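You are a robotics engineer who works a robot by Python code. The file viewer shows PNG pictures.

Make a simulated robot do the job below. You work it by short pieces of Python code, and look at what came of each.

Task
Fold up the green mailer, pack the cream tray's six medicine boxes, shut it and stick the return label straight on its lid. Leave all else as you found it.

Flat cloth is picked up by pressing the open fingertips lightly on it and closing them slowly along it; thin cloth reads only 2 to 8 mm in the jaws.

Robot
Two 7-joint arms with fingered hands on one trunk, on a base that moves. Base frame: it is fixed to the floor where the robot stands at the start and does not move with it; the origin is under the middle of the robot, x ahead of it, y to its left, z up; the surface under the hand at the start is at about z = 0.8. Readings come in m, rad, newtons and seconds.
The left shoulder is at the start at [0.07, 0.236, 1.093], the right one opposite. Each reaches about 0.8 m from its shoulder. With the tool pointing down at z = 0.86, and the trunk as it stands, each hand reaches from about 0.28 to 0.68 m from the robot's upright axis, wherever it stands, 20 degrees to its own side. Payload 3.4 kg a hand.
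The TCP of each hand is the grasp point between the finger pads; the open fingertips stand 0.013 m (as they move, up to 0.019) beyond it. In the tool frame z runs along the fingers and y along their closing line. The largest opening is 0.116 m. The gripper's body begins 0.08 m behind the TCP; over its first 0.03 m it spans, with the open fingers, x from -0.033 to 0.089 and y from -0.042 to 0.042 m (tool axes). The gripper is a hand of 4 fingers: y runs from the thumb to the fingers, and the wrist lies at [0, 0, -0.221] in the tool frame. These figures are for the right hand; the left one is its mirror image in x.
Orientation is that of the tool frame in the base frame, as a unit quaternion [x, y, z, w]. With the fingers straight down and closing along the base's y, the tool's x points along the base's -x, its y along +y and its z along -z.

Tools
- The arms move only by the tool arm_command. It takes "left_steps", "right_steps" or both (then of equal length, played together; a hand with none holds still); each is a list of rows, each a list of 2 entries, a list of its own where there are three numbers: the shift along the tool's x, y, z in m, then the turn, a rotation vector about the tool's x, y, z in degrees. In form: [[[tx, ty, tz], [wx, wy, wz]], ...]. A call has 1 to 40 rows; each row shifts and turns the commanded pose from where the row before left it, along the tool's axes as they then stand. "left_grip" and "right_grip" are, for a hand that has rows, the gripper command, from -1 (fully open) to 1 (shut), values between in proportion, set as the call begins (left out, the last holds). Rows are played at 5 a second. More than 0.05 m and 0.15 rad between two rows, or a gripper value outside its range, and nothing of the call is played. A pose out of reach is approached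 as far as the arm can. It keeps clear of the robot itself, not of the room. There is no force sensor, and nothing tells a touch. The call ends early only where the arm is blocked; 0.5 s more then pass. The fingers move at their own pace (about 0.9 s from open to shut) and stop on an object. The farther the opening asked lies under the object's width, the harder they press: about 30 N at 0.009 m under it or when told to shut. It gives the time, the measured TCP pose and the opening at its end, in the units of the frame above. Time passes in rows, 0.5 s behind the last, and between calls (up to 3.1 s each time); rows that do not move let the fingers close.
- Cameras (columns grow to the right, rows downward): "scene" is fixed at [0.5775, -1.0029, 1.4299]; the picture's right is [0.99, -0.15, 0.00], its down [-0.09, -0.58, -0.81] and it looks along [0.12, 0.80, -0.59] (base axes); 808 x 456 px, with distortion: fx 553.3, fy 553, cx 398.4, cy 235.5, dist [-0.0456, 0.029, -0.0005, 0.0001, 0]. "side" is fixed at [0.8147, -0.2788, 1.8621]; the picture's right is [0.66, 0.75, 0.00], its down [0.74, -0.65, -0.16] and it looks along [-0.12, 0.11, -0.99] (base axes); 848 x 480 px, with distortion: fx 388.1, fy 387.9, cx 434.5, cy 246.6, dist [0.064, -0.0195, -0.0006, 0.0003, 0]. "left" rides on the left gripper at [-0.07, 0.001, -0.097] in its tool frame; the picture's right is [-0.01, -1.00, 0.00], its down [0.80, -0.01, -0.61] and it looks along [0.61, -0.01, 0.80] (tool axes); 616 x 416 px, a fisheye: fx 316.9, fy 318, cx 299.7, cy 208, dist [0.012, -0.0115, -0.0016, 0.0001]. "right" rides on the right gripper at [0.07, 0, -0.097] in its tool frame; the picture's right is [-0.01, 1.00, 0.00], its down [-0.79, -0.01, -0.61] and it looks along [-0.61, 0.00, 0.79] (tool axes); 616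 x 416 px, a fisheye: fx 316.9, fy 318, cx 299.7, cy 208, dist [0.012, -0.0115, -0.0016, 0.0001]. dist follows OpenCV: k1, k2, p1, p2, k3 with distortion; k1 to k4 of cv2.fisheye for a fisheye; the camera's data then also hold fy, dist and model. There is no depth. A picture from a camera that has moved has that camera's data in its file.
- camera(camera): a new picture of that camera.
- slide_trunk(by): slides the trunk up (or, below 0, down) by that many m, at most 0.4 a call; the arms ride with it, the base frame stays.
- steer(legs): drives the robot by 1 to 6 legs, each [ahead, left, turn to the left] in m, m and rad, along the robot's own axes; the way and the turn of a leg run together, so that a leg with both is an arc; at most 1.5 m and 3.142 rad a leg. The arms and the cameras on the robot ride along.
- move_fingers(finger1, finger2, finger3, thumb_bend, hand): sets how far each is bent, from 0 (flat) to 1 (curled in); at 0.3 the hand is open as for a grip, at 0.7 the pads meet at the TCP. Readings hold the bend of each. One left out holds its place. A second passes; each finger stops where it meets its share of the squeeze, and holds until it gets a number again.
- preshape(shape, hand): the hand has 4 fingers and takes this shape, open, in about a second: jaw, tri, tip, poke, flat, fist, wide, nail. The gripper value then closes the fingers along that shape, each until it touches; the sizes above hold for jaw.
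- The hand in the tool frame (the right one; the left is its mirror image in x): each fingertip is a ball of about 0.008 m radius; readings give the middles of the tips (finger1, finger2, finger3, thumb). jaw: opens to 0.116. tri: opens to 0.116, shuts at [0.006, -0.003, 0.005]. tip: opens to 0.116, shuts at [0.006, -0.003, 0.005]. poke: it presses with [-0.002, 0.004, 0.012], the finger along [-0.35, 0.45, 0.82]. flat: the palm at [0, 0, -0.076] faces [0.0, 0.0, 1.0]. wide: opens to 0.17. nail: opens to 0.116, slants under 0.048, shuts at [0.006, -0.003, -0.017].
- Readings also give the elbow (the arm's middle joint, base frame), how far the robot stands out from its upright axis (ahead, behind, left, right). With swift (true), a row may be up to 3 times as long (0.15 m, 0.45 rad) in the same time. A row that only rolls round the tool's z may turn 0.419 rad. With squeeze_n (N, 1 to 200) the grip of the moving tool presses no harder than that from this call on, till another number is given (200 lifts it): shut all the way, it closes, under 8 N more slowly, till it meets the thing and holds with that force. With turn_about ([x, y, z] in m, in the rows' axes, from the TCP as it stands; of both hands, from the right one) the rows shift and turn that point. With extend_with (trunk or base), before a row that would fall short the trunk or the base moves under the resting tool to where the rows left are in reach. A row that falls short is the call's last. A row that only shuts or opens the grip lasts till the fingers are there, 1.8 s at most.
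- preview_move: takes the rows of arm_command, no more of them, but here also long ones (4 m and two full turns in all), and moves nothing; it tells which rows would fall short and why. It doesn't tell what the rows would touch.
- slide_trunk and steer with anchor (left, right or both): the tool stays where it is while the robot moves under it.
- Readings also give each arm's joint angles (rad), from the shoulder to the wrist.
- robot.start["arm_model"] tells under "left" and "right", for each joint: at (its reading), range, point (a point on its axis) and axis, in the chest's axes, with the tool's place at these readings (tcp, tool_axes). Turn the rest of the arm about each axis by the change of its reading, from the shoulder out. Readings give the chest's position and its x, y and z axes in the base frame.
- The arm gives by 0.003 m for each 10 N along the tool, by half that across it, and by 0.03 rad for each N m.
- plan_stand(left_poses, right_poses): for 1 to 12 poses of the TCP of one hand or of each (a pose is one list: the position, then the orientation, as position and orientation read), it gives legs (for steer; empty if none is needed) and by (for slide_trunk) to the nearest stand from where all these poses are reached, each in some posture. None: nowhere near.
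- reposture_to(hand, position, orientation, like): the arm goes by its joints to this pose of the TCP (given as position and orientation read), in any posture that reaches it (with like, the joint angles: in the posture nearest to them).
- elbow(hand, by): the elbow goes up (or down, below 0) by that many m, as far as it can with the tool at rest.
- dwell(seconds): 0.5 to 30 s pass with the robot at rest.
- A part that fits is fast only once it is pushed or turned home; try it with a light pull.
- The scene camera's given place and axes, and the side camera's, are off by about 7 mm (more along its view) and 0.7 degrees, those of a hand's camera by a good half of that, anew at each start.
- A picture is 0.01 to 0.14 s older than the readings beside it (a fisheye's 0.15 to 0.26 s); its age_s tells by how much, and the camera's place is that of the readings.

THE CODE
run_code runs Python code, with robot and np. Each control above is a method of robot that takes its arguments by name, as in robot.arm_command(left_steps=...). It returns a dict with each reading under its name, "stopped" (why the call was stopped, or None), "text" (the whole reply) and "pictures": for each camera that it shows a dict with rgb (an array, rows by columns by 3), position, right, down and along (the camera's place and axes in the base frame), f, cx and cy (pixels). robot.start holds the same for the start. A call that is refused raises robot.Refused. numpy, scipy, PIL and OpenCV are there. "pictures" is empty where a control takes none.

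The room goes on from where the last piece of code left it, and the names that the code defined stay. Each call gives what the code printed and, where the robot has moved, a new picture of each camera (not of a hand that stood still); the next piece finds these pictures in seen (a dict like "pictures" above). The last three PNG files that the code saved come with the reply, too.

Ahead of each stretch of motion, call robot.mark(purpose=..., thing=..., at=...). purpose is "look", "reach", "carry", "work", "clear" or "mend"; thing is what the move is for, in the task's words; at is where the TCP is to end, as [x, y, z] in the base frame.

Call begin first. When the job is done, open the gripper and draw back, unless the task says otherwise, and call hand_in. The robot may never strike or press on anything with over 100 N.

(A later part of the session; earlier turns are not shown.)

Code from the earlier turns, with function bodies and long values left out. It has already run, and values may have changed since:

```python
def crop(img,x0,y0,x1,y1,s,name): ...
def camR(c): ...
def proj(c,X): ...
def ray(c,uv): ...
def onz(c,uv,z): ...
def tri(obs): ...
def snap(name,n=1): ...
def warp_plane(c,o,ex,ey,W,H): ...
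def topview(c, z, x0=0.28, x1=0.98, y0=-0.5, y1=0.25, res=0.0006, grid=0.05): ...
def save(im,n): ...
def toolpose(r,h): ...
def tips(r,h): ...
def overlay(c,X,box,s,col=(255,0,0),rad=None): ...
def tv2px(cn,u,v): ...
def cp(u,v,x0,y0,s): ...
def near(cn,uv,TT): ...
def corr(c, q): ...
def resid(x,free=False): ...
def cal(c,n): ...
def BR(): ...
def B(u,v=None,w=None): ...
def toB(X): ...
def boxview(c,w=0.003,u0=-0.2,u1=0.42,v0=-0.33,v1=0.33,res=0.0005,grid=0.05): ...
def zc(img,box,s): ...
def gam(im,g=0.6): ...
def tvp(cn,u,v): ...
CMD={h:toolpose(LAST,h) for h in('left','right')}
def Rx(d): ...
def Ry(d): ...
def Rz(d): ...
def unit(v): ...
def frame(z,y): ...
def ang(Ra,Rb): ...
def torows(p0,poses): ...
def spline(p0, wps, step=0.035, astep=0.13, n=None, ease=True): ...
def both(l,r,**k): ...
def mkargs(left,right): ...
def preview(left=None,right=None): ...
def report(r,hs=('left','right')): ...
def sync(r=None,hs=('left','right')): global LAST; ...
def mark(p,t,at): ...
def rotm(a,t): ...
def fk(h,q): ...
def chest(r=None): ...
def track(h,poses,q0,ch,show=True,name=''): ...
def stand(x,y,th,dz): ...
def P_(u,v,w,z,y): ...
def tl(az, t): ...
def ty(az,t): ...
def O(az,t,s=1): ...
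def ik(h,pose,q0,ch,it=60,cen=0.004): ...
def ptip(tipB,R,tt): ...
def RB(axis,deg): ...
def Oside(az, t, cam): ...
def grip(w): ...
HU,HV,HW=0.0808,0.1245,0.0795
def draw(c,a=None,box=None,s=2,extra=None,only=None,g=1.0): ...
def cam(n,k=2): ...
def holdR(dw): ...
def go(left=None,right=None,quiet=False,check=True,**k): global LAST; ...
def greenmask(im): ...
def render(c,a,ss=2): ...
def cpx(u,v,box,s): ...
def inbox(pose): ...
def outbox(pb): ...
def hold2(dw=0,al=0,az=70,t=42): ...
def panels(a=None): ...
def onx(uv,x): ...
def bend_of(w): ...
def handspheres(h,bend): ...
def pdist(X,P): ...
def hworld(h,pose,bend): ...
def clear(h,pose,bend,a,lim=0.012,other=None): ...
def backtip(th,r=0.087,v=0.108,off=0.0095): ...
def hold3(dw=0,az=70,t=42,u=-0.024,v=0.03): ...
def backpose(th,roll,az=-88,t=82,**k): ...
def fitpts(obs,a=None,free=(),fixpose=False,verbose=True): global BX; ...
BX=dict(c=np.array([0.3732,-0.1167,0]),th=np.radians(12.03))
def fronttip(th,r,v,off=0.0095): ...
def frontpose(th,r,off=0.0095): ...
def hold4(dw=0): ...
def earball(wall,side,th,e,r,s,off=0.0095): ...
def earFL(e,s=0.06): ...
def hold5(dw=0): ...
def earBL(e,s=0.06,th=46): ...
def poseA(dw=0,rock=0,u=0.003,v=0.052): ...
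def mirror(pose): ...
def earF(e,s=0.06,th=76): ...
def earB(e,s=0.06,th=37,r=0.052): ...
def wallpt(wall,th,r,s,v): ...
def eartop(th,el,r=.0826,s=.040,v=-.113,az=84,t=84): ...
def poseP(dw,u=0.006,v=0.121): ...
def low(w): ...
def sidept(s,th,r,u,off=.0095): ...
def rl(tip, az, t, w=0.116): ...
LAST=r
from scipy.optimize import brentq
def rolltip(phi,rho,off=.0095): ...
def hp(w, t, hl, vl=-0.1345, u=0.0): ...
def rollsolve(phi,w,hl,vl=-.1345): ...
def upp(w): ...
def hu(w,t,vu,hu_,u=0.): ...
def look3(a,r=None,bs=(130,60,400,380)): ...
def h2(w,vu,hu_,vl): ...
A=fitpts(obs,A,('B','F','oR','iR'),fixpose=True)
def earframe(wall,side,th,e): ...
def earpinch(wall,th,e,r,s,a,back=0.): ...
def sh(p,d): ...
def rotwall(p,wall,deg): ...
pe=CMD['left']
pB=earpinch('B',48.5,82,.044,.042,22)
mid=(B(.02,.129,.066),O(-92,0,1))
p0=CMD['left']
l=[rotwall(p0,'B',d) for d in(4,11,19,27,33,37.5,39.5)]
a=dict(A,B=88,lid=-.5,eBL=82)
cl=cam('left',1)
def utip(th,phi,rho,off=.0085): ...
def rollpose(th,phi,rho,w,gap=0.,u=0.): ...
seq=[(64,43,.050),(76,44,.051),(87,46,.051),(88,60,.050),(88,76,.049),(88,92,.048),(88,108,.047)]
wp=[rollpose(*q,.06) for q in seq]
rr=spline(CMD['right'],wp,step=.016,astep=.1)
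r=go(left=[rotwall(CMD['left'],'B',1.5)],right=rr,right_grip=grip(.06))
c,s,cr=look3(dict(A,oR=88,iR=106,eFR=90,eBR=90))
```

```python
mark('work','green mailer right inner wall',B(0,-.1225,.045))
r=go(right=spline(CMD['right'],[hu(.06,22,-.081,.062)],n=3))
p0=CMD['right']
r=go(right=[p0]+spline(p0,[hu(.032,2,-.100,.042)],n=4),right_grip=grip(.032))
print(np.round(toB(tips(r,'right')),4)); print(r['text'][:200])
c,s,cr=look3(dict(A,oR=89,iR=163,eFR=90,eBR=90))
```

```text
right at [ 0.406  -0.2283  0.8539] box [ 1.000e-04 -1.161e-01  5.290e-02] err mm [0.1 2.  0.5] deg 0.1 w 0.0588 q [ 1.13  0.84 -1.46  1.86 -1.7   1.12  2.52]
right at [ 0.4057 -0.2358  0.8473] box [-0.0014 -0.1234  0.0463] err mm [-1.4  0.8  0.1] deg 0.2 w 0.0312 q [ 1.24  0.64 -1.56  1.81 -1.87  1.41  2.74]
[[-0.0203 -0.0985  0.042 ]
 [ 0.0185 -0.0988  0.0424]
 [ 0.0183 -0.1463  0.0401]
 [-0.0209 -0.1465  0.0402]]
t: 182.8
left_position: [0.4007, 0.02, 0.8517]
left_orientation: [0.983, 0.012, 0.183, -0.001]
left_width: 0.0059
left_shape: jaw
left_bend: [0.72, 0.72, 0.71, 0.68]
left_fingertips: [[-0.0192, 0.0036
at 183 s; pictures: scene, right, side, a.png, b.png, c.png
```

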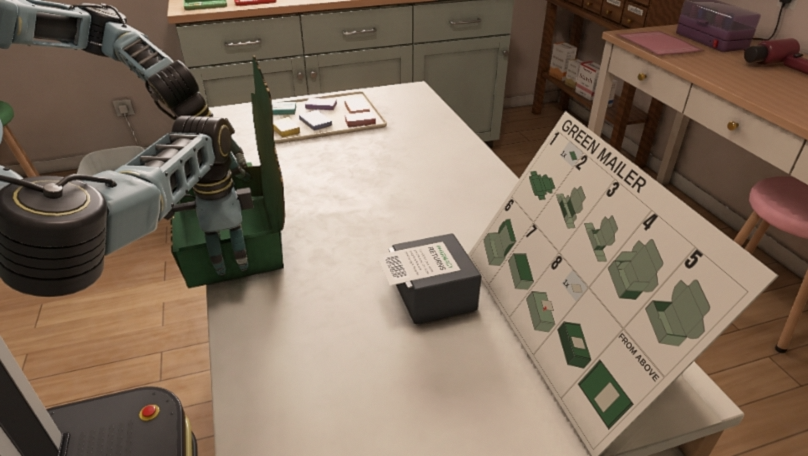

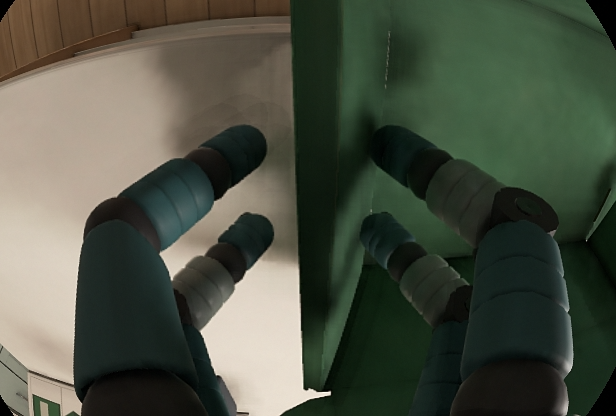

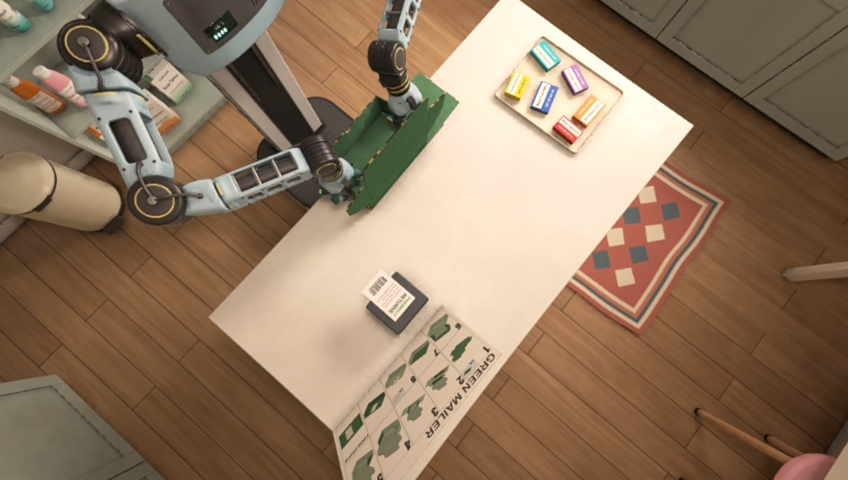

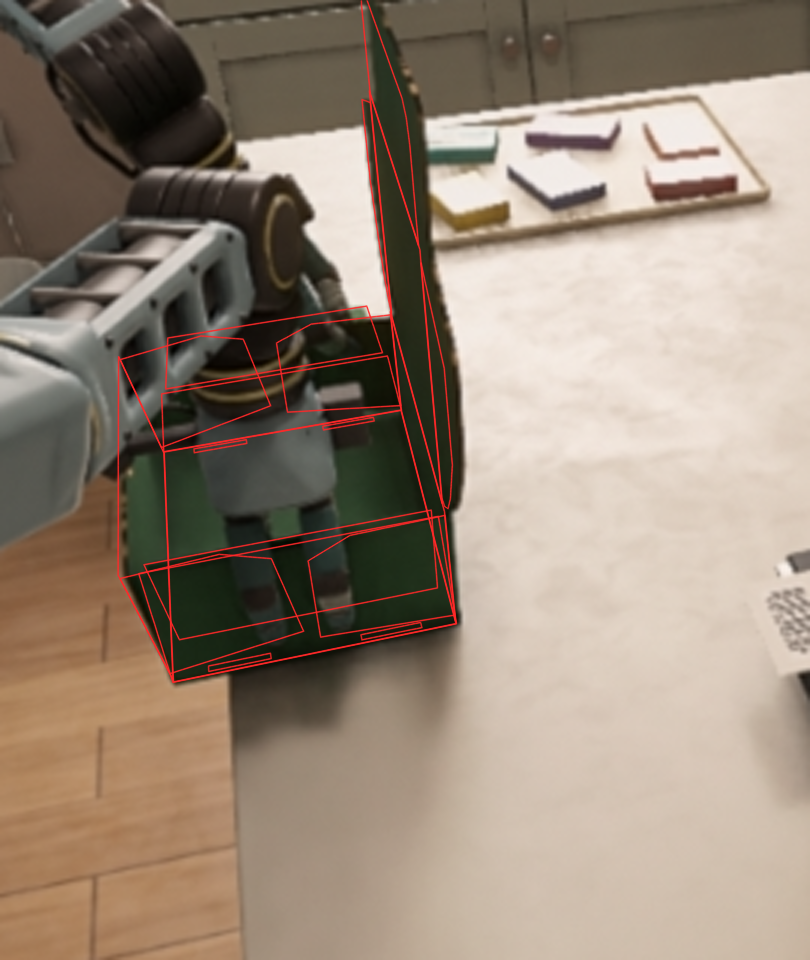

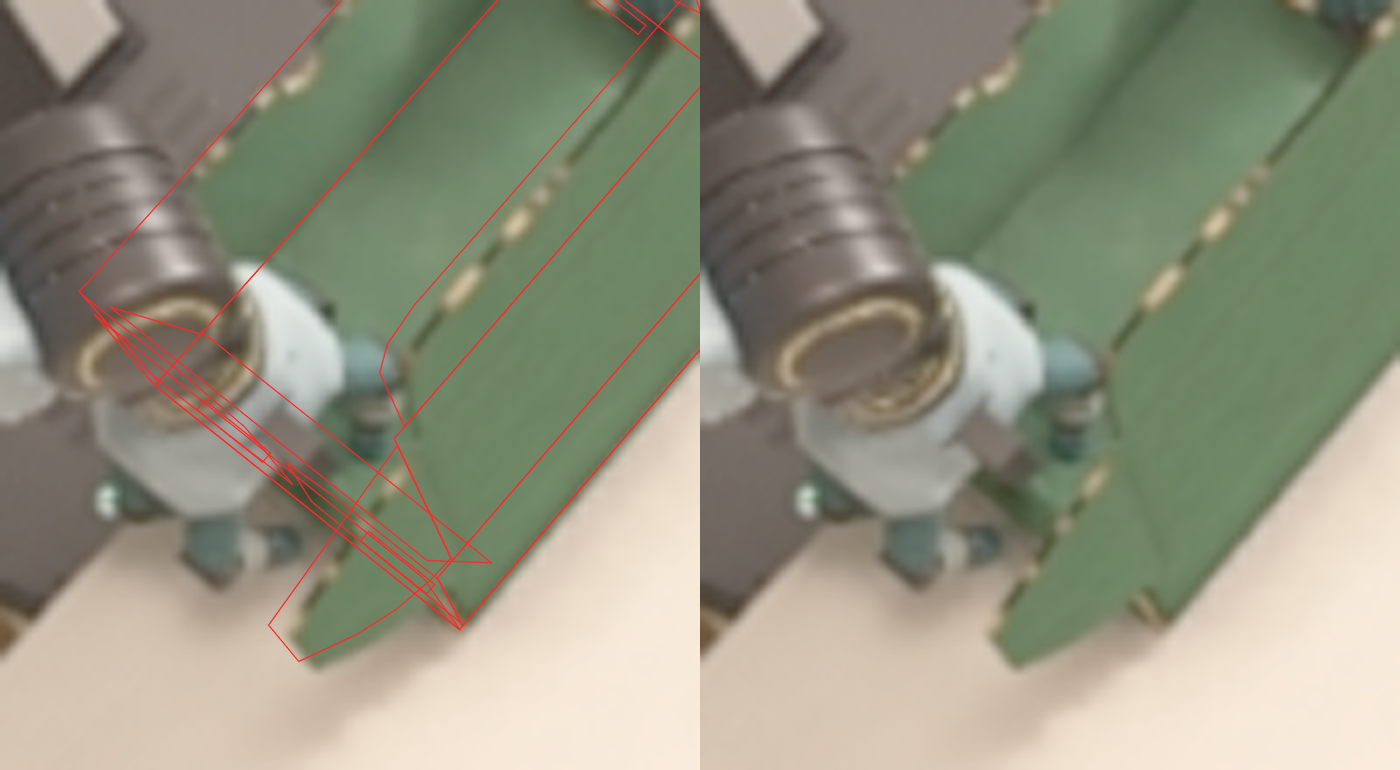

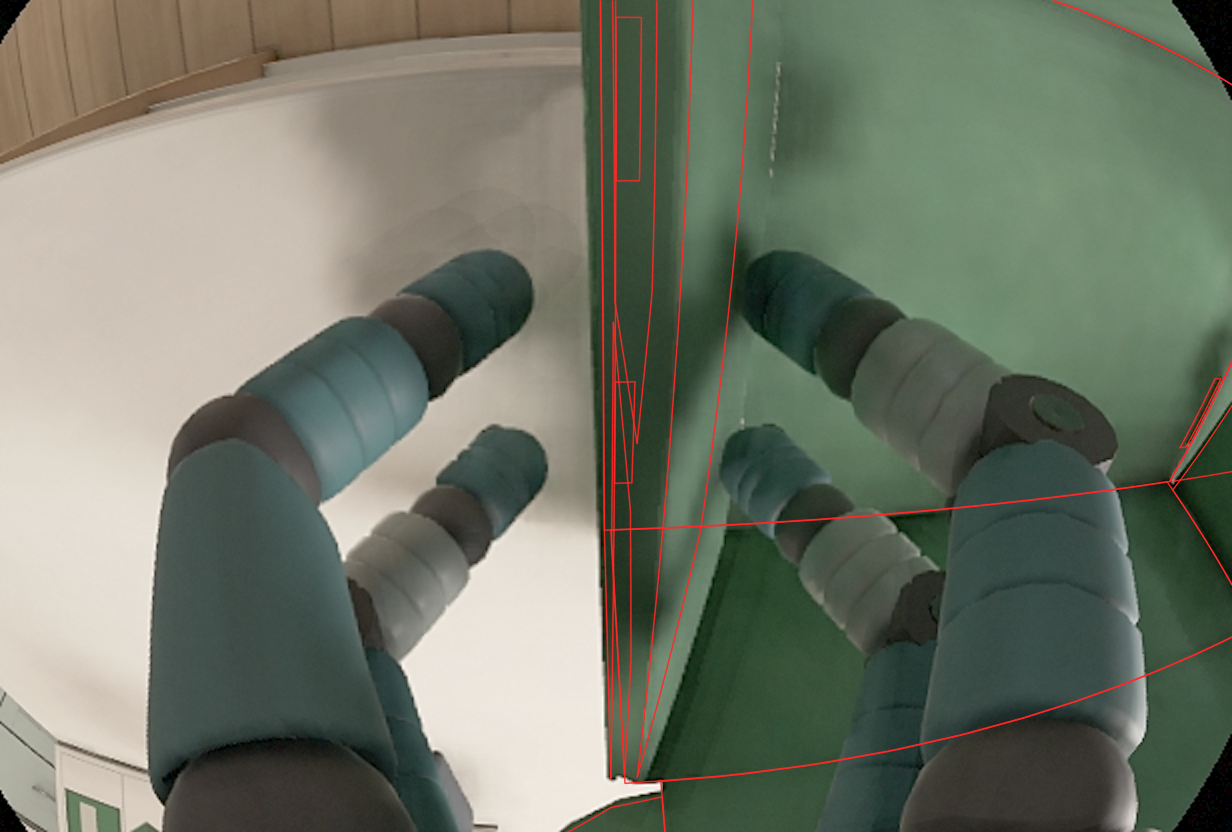

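```python
mark('work','green mailer right tabs',B(0,-.1228,.034))
pc=(B(0,-.1228,.039),O(90,0,1))
r=go(right=[pc,pc,pc],right_grip=1,squeeze_n=20)
print(r['text'][:120]); print([k for k in r if k not in robot.start])
r=go(right=[sh(pc,[0,0,-.002]),sh(pc,[0,0,-.004])])
print(r['text'][:120]); print([k for k in r if k not in robot.start]); print(r['text'][-300:])
print(np.round(toB(tips(r,'right')),4))
c,s,cr=look3(dict(A,oR=90,iR=180,eFR=90,eBR=90,F=87))
```

```text
right at [ 0.406  -0.2357  0.8396] box [-0.0011 -0.1234  0.0386] err mm [-1.1 -0.6 -0.4] deg 0.3 w 0.0131 q [ 1.23  0.61 -1.58  1.78 -1.89  1.43  2.76]
t: 184.4
left_position: [0.3996, 0.022, 0.8525]
left_orientation: [0.983, 0.016, 0.185, -0.001]
left_width: 0.0059
left_
["right joints allow a turn about the tool's z of"]
right at [ 0.4065 -0.2343  0.8358] box [-0.0004 -0.1221  0.0348] err mm [-0.4  0.7 -0.2] deg 0.3 w 0.011 q [ 1.23  0.61 -1.59  1.78 -1.89  1.43  2.76]
t: 185.2
left_position: [0.3995, 0.0221, 0.8525]
left_orientation: [0.982, 0.019, 0.187, -0.001]
left_width: 0.0056
left
["right joints allow a turn about the tool's z of"]
ut the tool's z of: [0.698, -5.76]
trunk travel left (down, up): [-0.698, 0.242]
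robot x, y, heading: [-0.0401, -0.205, 0.153]
stands out: [0.499, 0.263, 0.494, 0.429]
chest position: [-0.035, -0.2009, 1.1934]
chest axes: [[0.9881, 0.1535, -0.0028], [-0.1535, 0.9882, -0.0003], [0.0027, 0.0007, 1.0]]
[[-0.0197 -0.1073  0.0334]
 [ 0.019  -0.1075  0.0332]
 [ 0.0184 -0.1255  0.0321]
 [-0.0199 -0.1258  0.0329]]
at 185 s; pictures: scene, right, side, a.png, b.png, c.png
```

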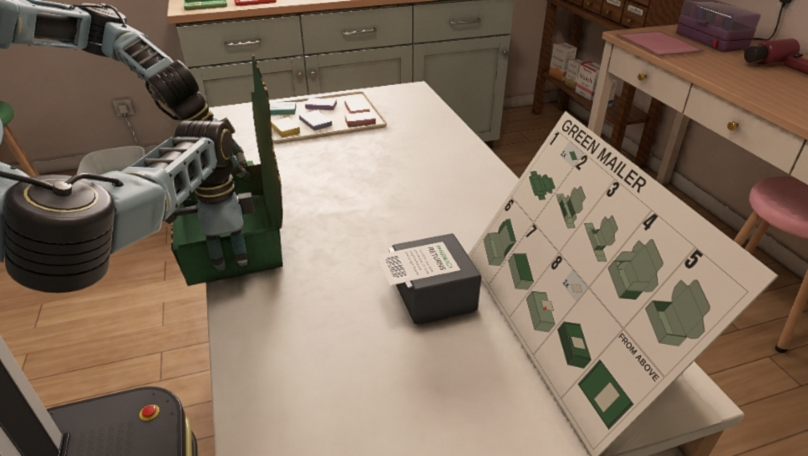

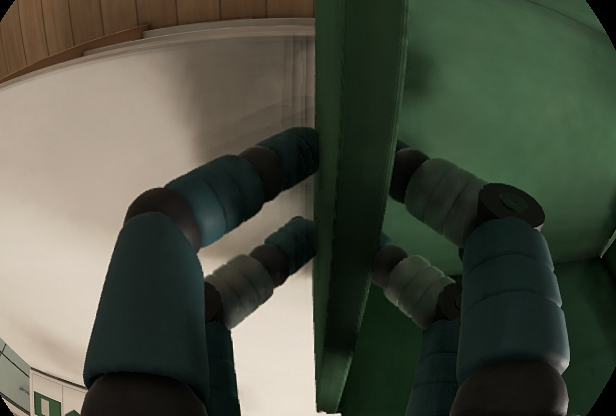

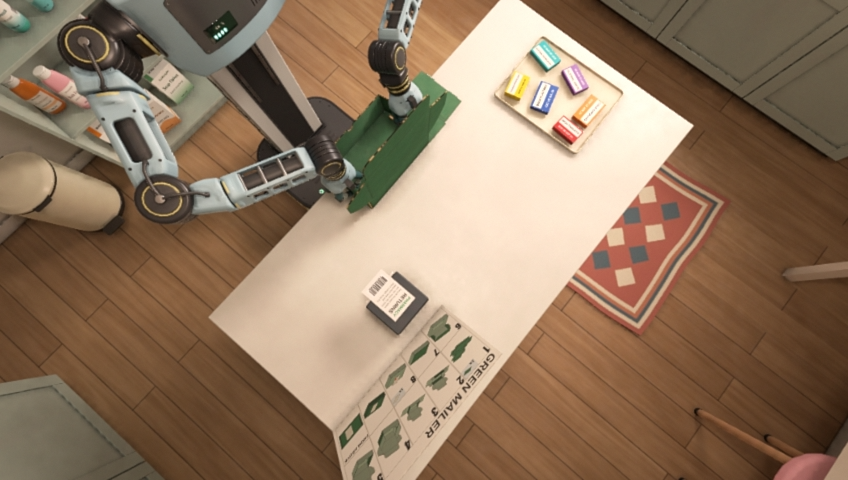

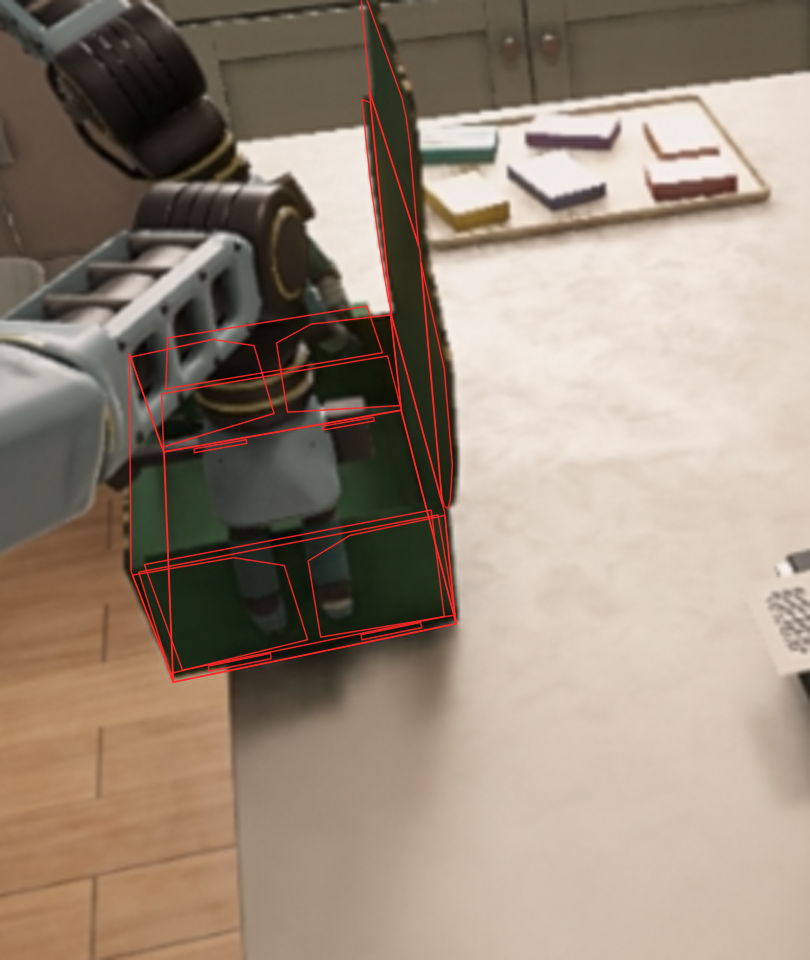

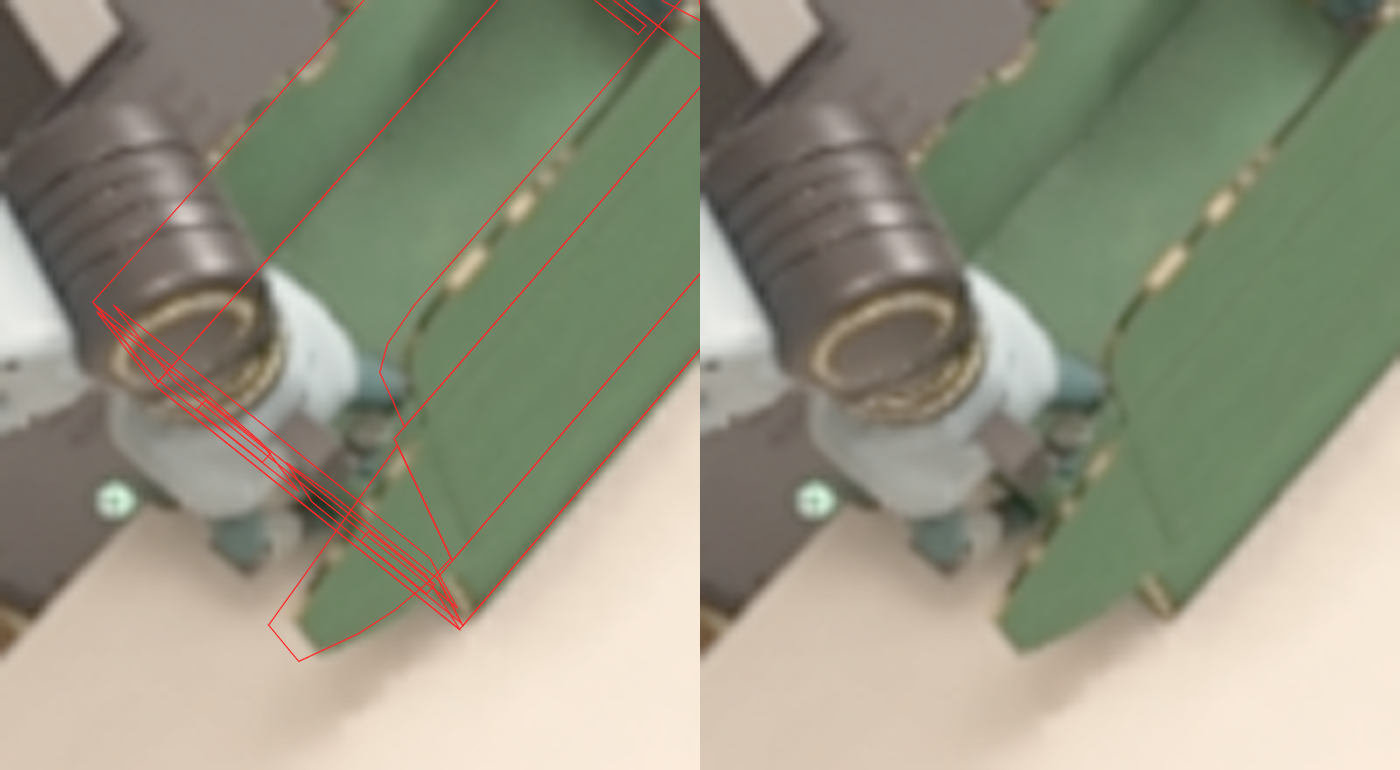

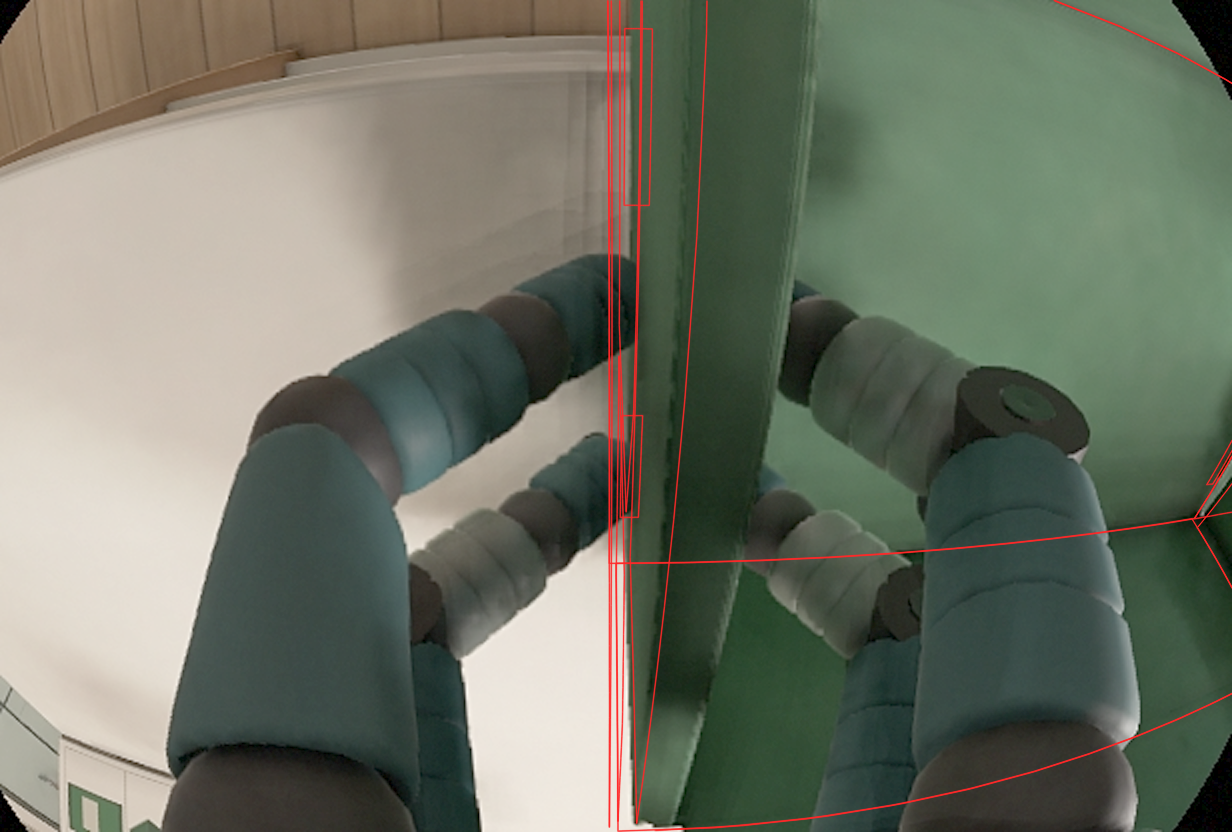

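```python
print(r['text']); print(r.keys())
cl=cam('left',4)
save(np.hstack([draw(cl,None,(0,60,160,330),4,g=.5),draw(cl,dict(A,oR=90,iR=180,eFR=90,eBR=90,F=86),(0,60,160,330),4,g=.5)]),'a.png')
c=cam('scene',6); save(draw(c,None,(160,210,300,300),9,g=.5),'b.png')
```

```text
t: 185.2
left_position: [0.3995, 0.0221, 0.8525]
left_orientation: [0.982, 0.019, 0.187, -0.001]
left_width: 0.0056
left_shape: jaw
left_bend: [0.72, 0.73, 0.7, 0.68]
left_fingertips: [[-0.0192, 0.0036, 0.0028], [0.0187, 0.003, 0.0027], [0.0193, -0.009, 0.0018], [-0.0194, -0.0081, 0.0027]]
left_joint angles: [1.052, 0.885, -1.442, 2.049, -2.325, 1.292, 2.679]
left_elbow: [0.1339, 0.2563, 1.101]
right_position: [0.4065, -0.2343, 0.8358]
right_orientation: [-0.083, 0.997, -0.001, 0.0]
right_width: 0.011
right_shape: jaw
right_bend: [0.66, 0.66, 0.72, 0.76]
right_fingertips: [[0.0194, 0.0147, 0.0014], [-0.0193, 0.0146, 0.0016], [-0.0188, -0.0034, 0.0027], [0.0195, -0.0038, 0.0019]]
right_joint angles: [1.229, 0.606, -1.587, 1.777, -1.892, 1.426, 2.756]
right_elbow: [0.3119, -0.5232, 1.112]
right joints allow a turn about the tool's z of: [0.698, -5.76]
trunk travel left (down, up): [-0.698, 0.242]
robot x, y, heading: [-0.0401, -0.205, 0.153]
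stands out: [0.499, 0.263, 0.494, 0.429]
chest position: [-0.035, -0.2009, 1.1934]
chest axes: [[0.9881, 0.1535, -0.0028], [-0.1535, 0.9882, -0.0003], [0.0027, 0.0007, 1.0]]
dict_keys(['stopped', 'text', 't', 'left_position', 'left_orientation', 'left_width', 'left_shape', 'left_bend', 'left_fingertips', 'left_joint angles', 'left_elbow', 'right_position', 'right_orientation', 'right_width', 'right_shape', 'right_bend', 'right_fingertips', 'right_joint angles', 'right_elbow', "right joints allow a turn about the tool's z of", 'trunk travel left (down, up)', 'robot x, y, heading', 'stands out', 'chest position', 'chest axes', 'pictures'])
at 185 s; pictures: a.png, b.png
```

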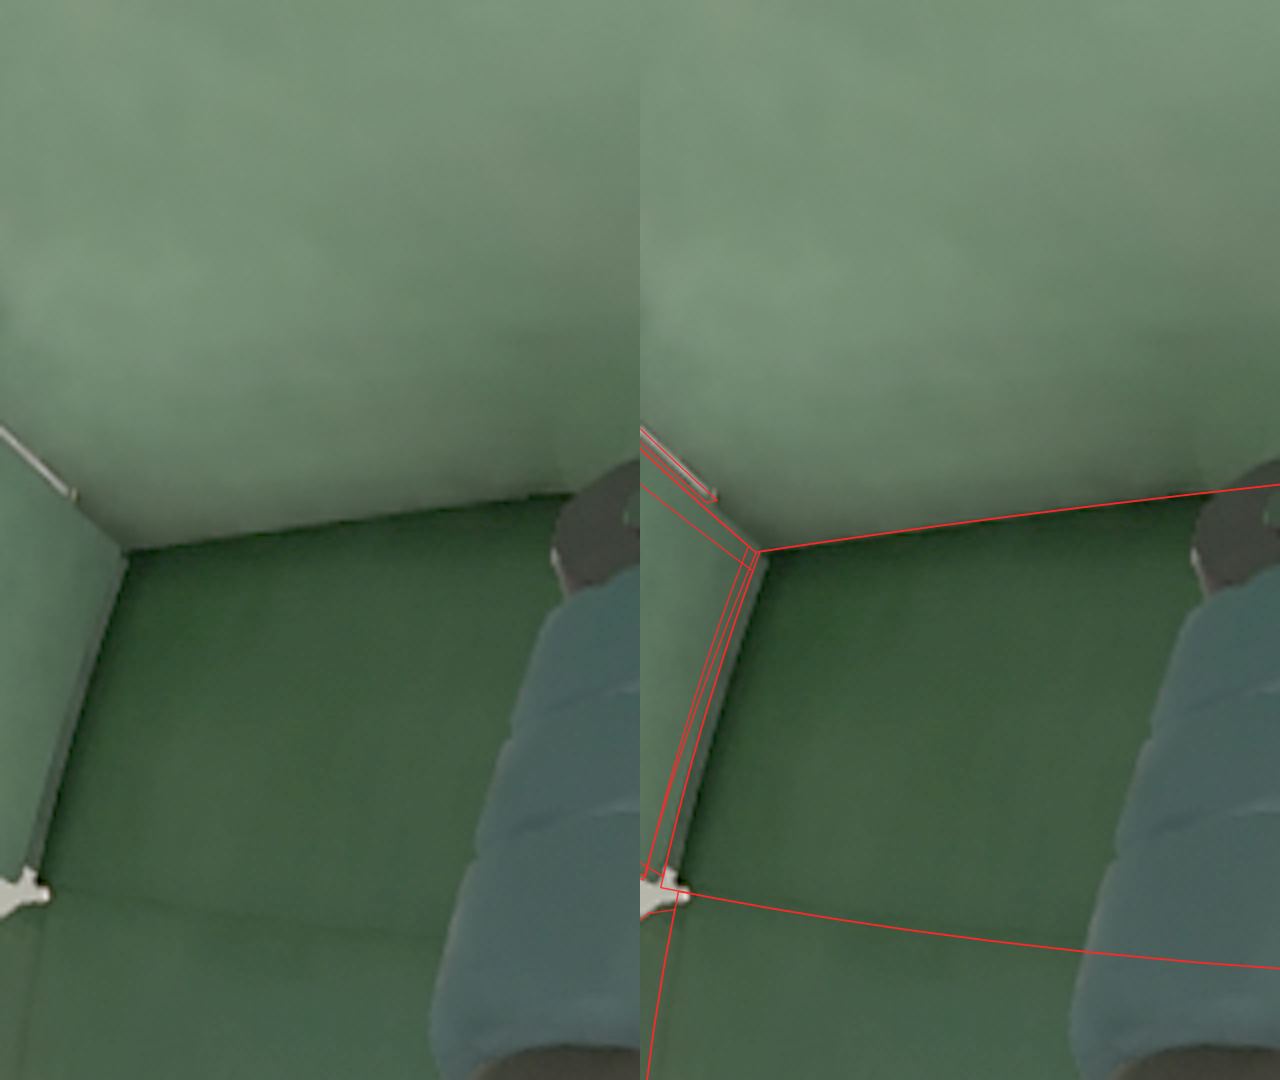

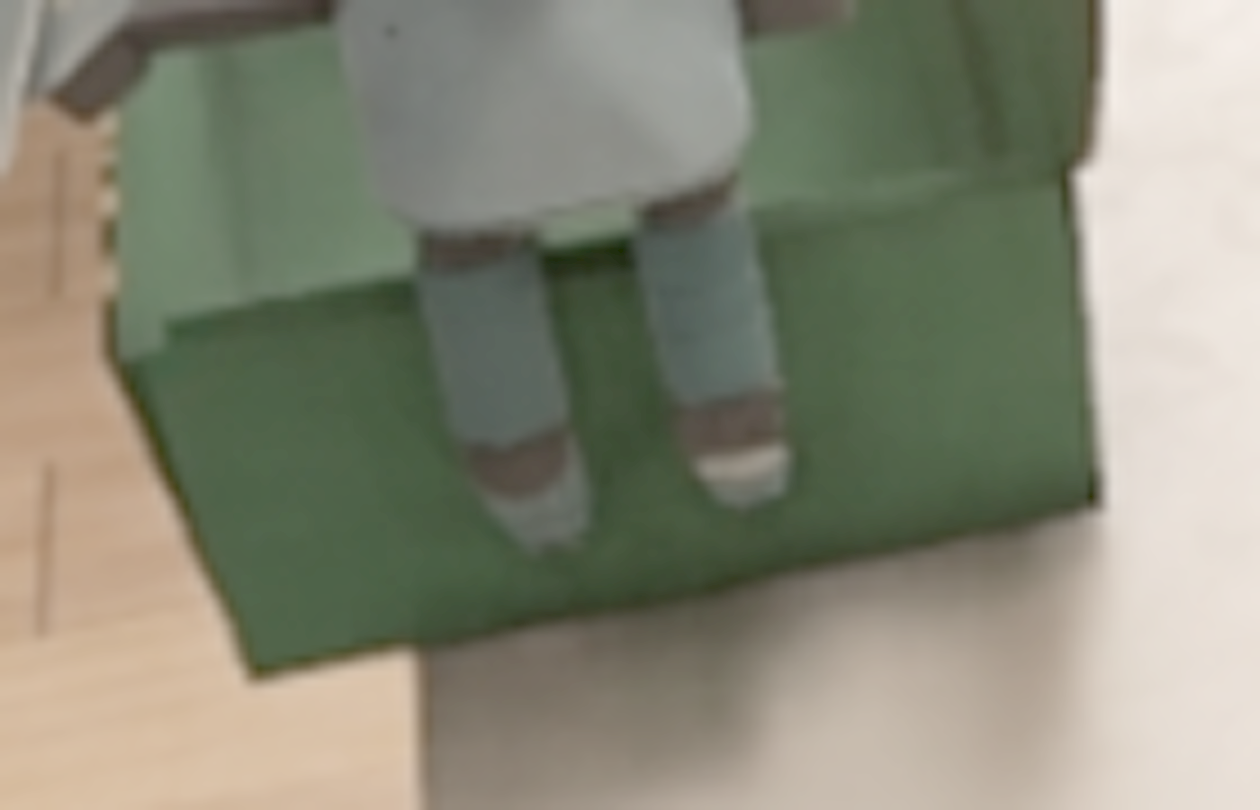

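```python
p=CMD['right']
r=go(right=[sh(p,[0,0,-.0025]),sh(p,[0,0,-.005]),sh(p,[0,0,-.006])])
print(np.round(toB(tips(r,'right')),4))
cl=cam('left',3); i0=draw(cl,None,(0,120,100,330),5,g=.5)
p=sh(CMD['right'],[0,0,.004])
r=go(right=[p,sh(p,[0,.004,0])],right_grip=grip(.045),squeeze_n=200)
cl=cam('left',3); i1=draw(cl,None,(0,120,100,330),5,g=.5)
save(np.hstack([i0,i1]),'a.png')
cr=cam('right',2); save(draw(cr,None,None,2,g=.55),'b.png')
```

```text
right at [ 0.406  -0.2346  0.8359] box [-0.0009 -0.1223  0.0349] err mm [-0.9  0.5  5.9] deg 0.4 w 0.0111 q [ 1.24  0.6  -1.61  1.77 -1.88  1.41  2.75]
[[-0.0203 -0.1075  0.0335]
 [ 0.0184 -0.1077  0.0334]
 [ 0.0178 -0.1257  0.0322]
 [-0.0205 -0.126   0.0329]]
right at [ 0.4041 -0.2304  0.8333] box [-0.0021 -0.1178  0.0323] err mm [-2.1  1.  -0.7] deg 0.3 w 0.0474 q [ 1.24  0.59 -1.61  1.77 -1.89  1.4   2.76]
at 188 s; pictures: scene, right, side, a.png, b.png
```

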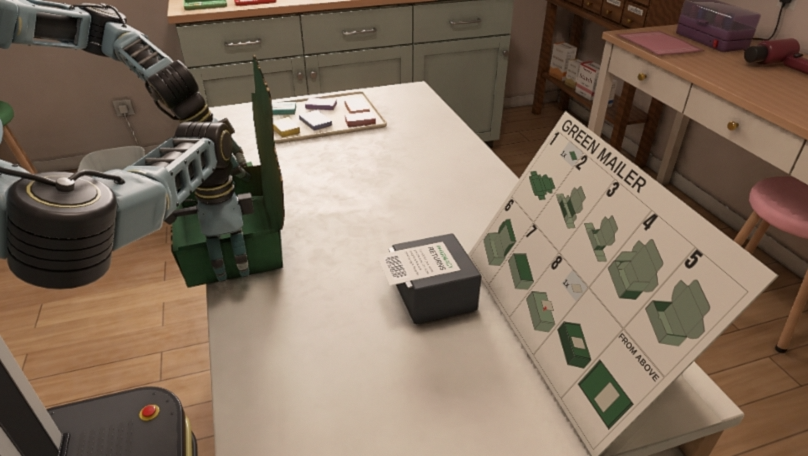

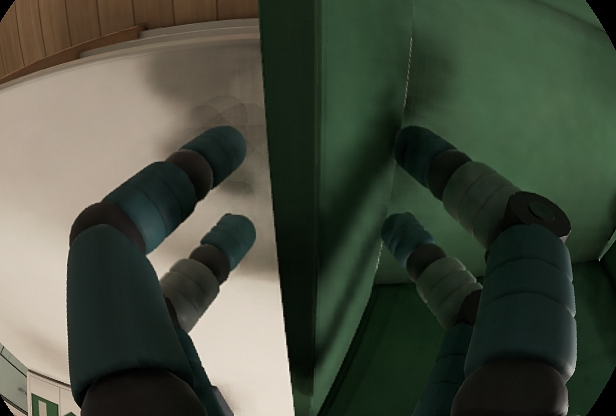

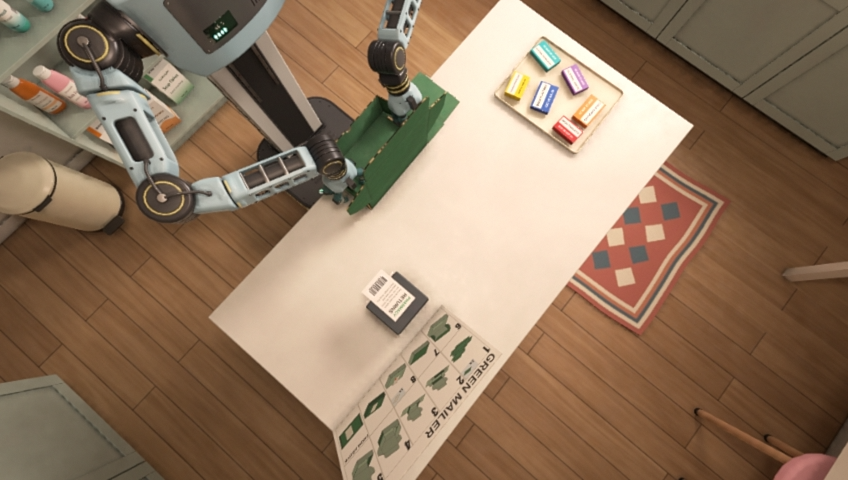

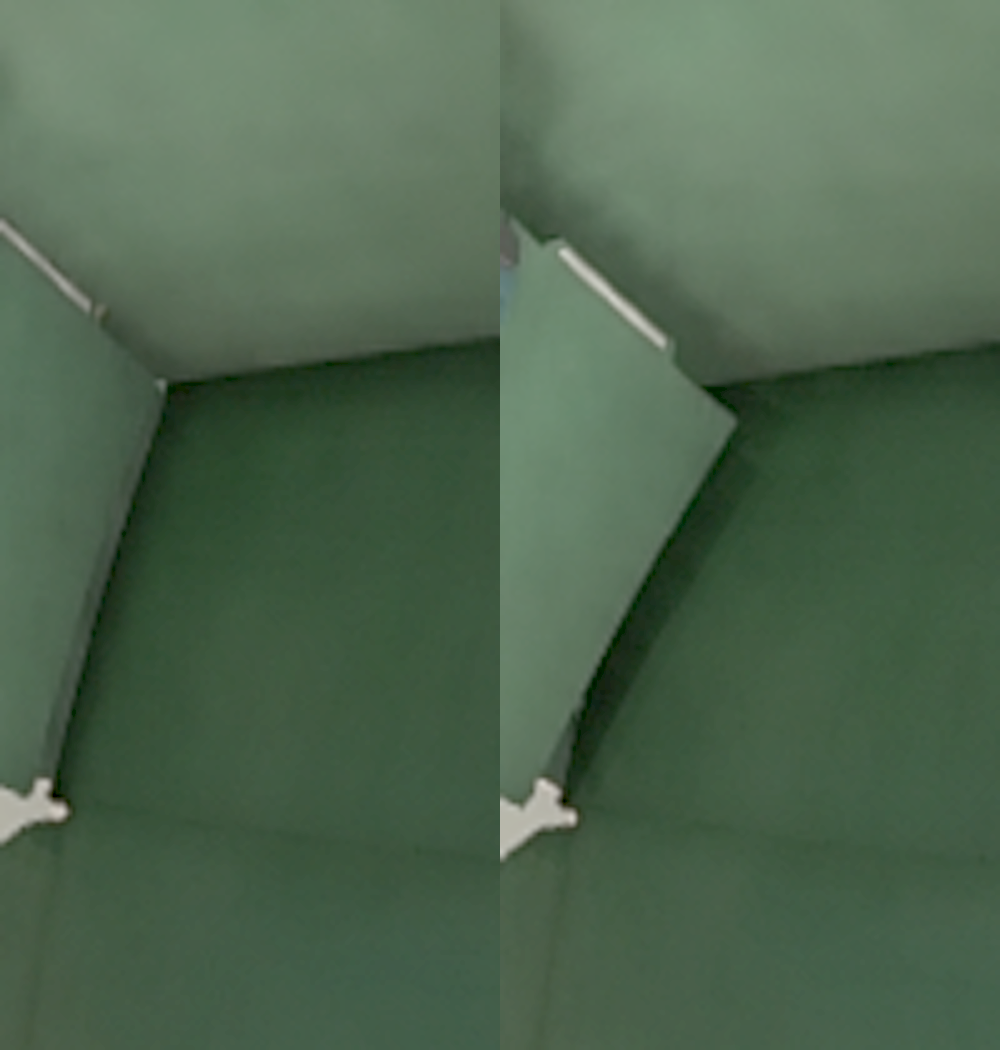

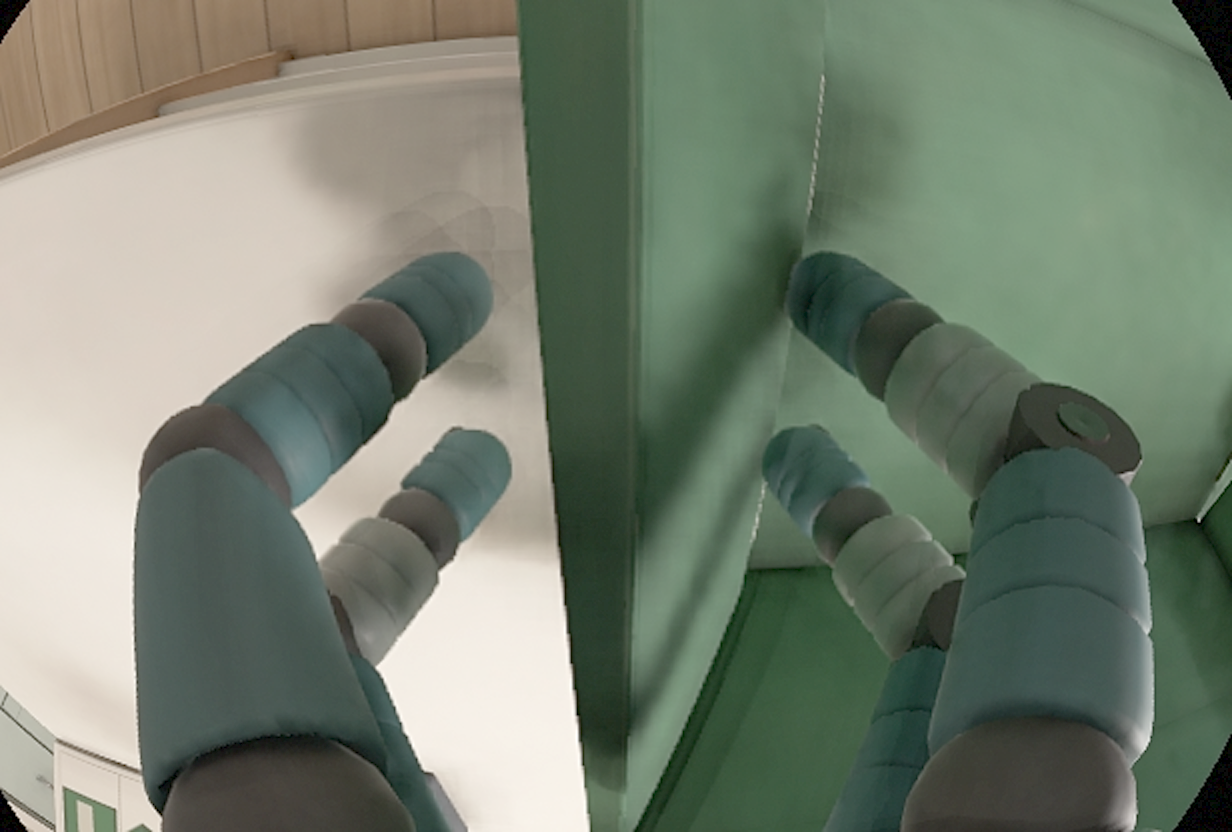

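```python
A.update(oR=87,iR=153,eFR=88,eBR=88,F=85,B=86.5,eBL=81)
c=cam('scene',4); s=cam('side',4); cr=cam('right',2); cl=cam('left',2)
save(draw(c,A,(160,130,310,300),6,g=.55),'a.png'); save(draw(s,A,(320,60,470,230),6,g=.7),'b.png'); save(np.vstack([draw(cr,A,None,1.5,g=.55),draw(cl,A,None,1.5,g=.55)]),'c.png')
def pinchpose(t,v,h,u=0.): return ptip([u,v,h],O(90,t,1),[0,0,.003])
for t in(15,0,-10,-20): track('right',[pinchpose(t,-.121,.035)],LAST['right_joint angles'],chest(),name=str(t))
preview(right=spline(CMD['right'],[pinchpose(15,-.121,.035),pinchpose(-20,-.121,.035)]));
```

```text
15 right maxerr 0.000 0.00 q [ 1.15  0.77 -1.5   1.82 -1.78  1.2   2.58] margin [1.82 1.17 1.06 0.69 1.08 0.81 0.42] elbow [ 0.29 -0.56  1.11]
0 right maxerr 0.000 0.00 q [ 1.22  0.6  -1.57  1.77 -1.89  1.43  2.74] margin [1.74 1.   0.99 0.75 0.97 0.57 0.26] elbow [ 0.31 -0.52  1.11]
-10 right maxerr 0.000 0.00 q [ 1.28  0.47 -1.64  1.69 -1.92  1.57  2.81] margin [1.69 0.87 0.92 0.82 0.95 0.44 0.19] elbow [ 0.32 -0.48  1.12]
-20 right maxerr 0.000 0.00 q [ 1.33  0.33 -1.73  1.59 -1.91  1.67  2.86] margin [1.64 0.74 0.83 0.92 0.95 0.34 0.14] elbow [ 0.33 -0.45  1.12]
every row is in reach
right fingertips at the last pose, as now bent (base frame): [[0.382, -0.206, 0.822], [0.419, -0.198, 0.821], [0.429, -0.258, 0.845], [0.391, -0.264, 0.844]]
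at 188 s; pictures: scene, side, a.png, b.png, c.png
```

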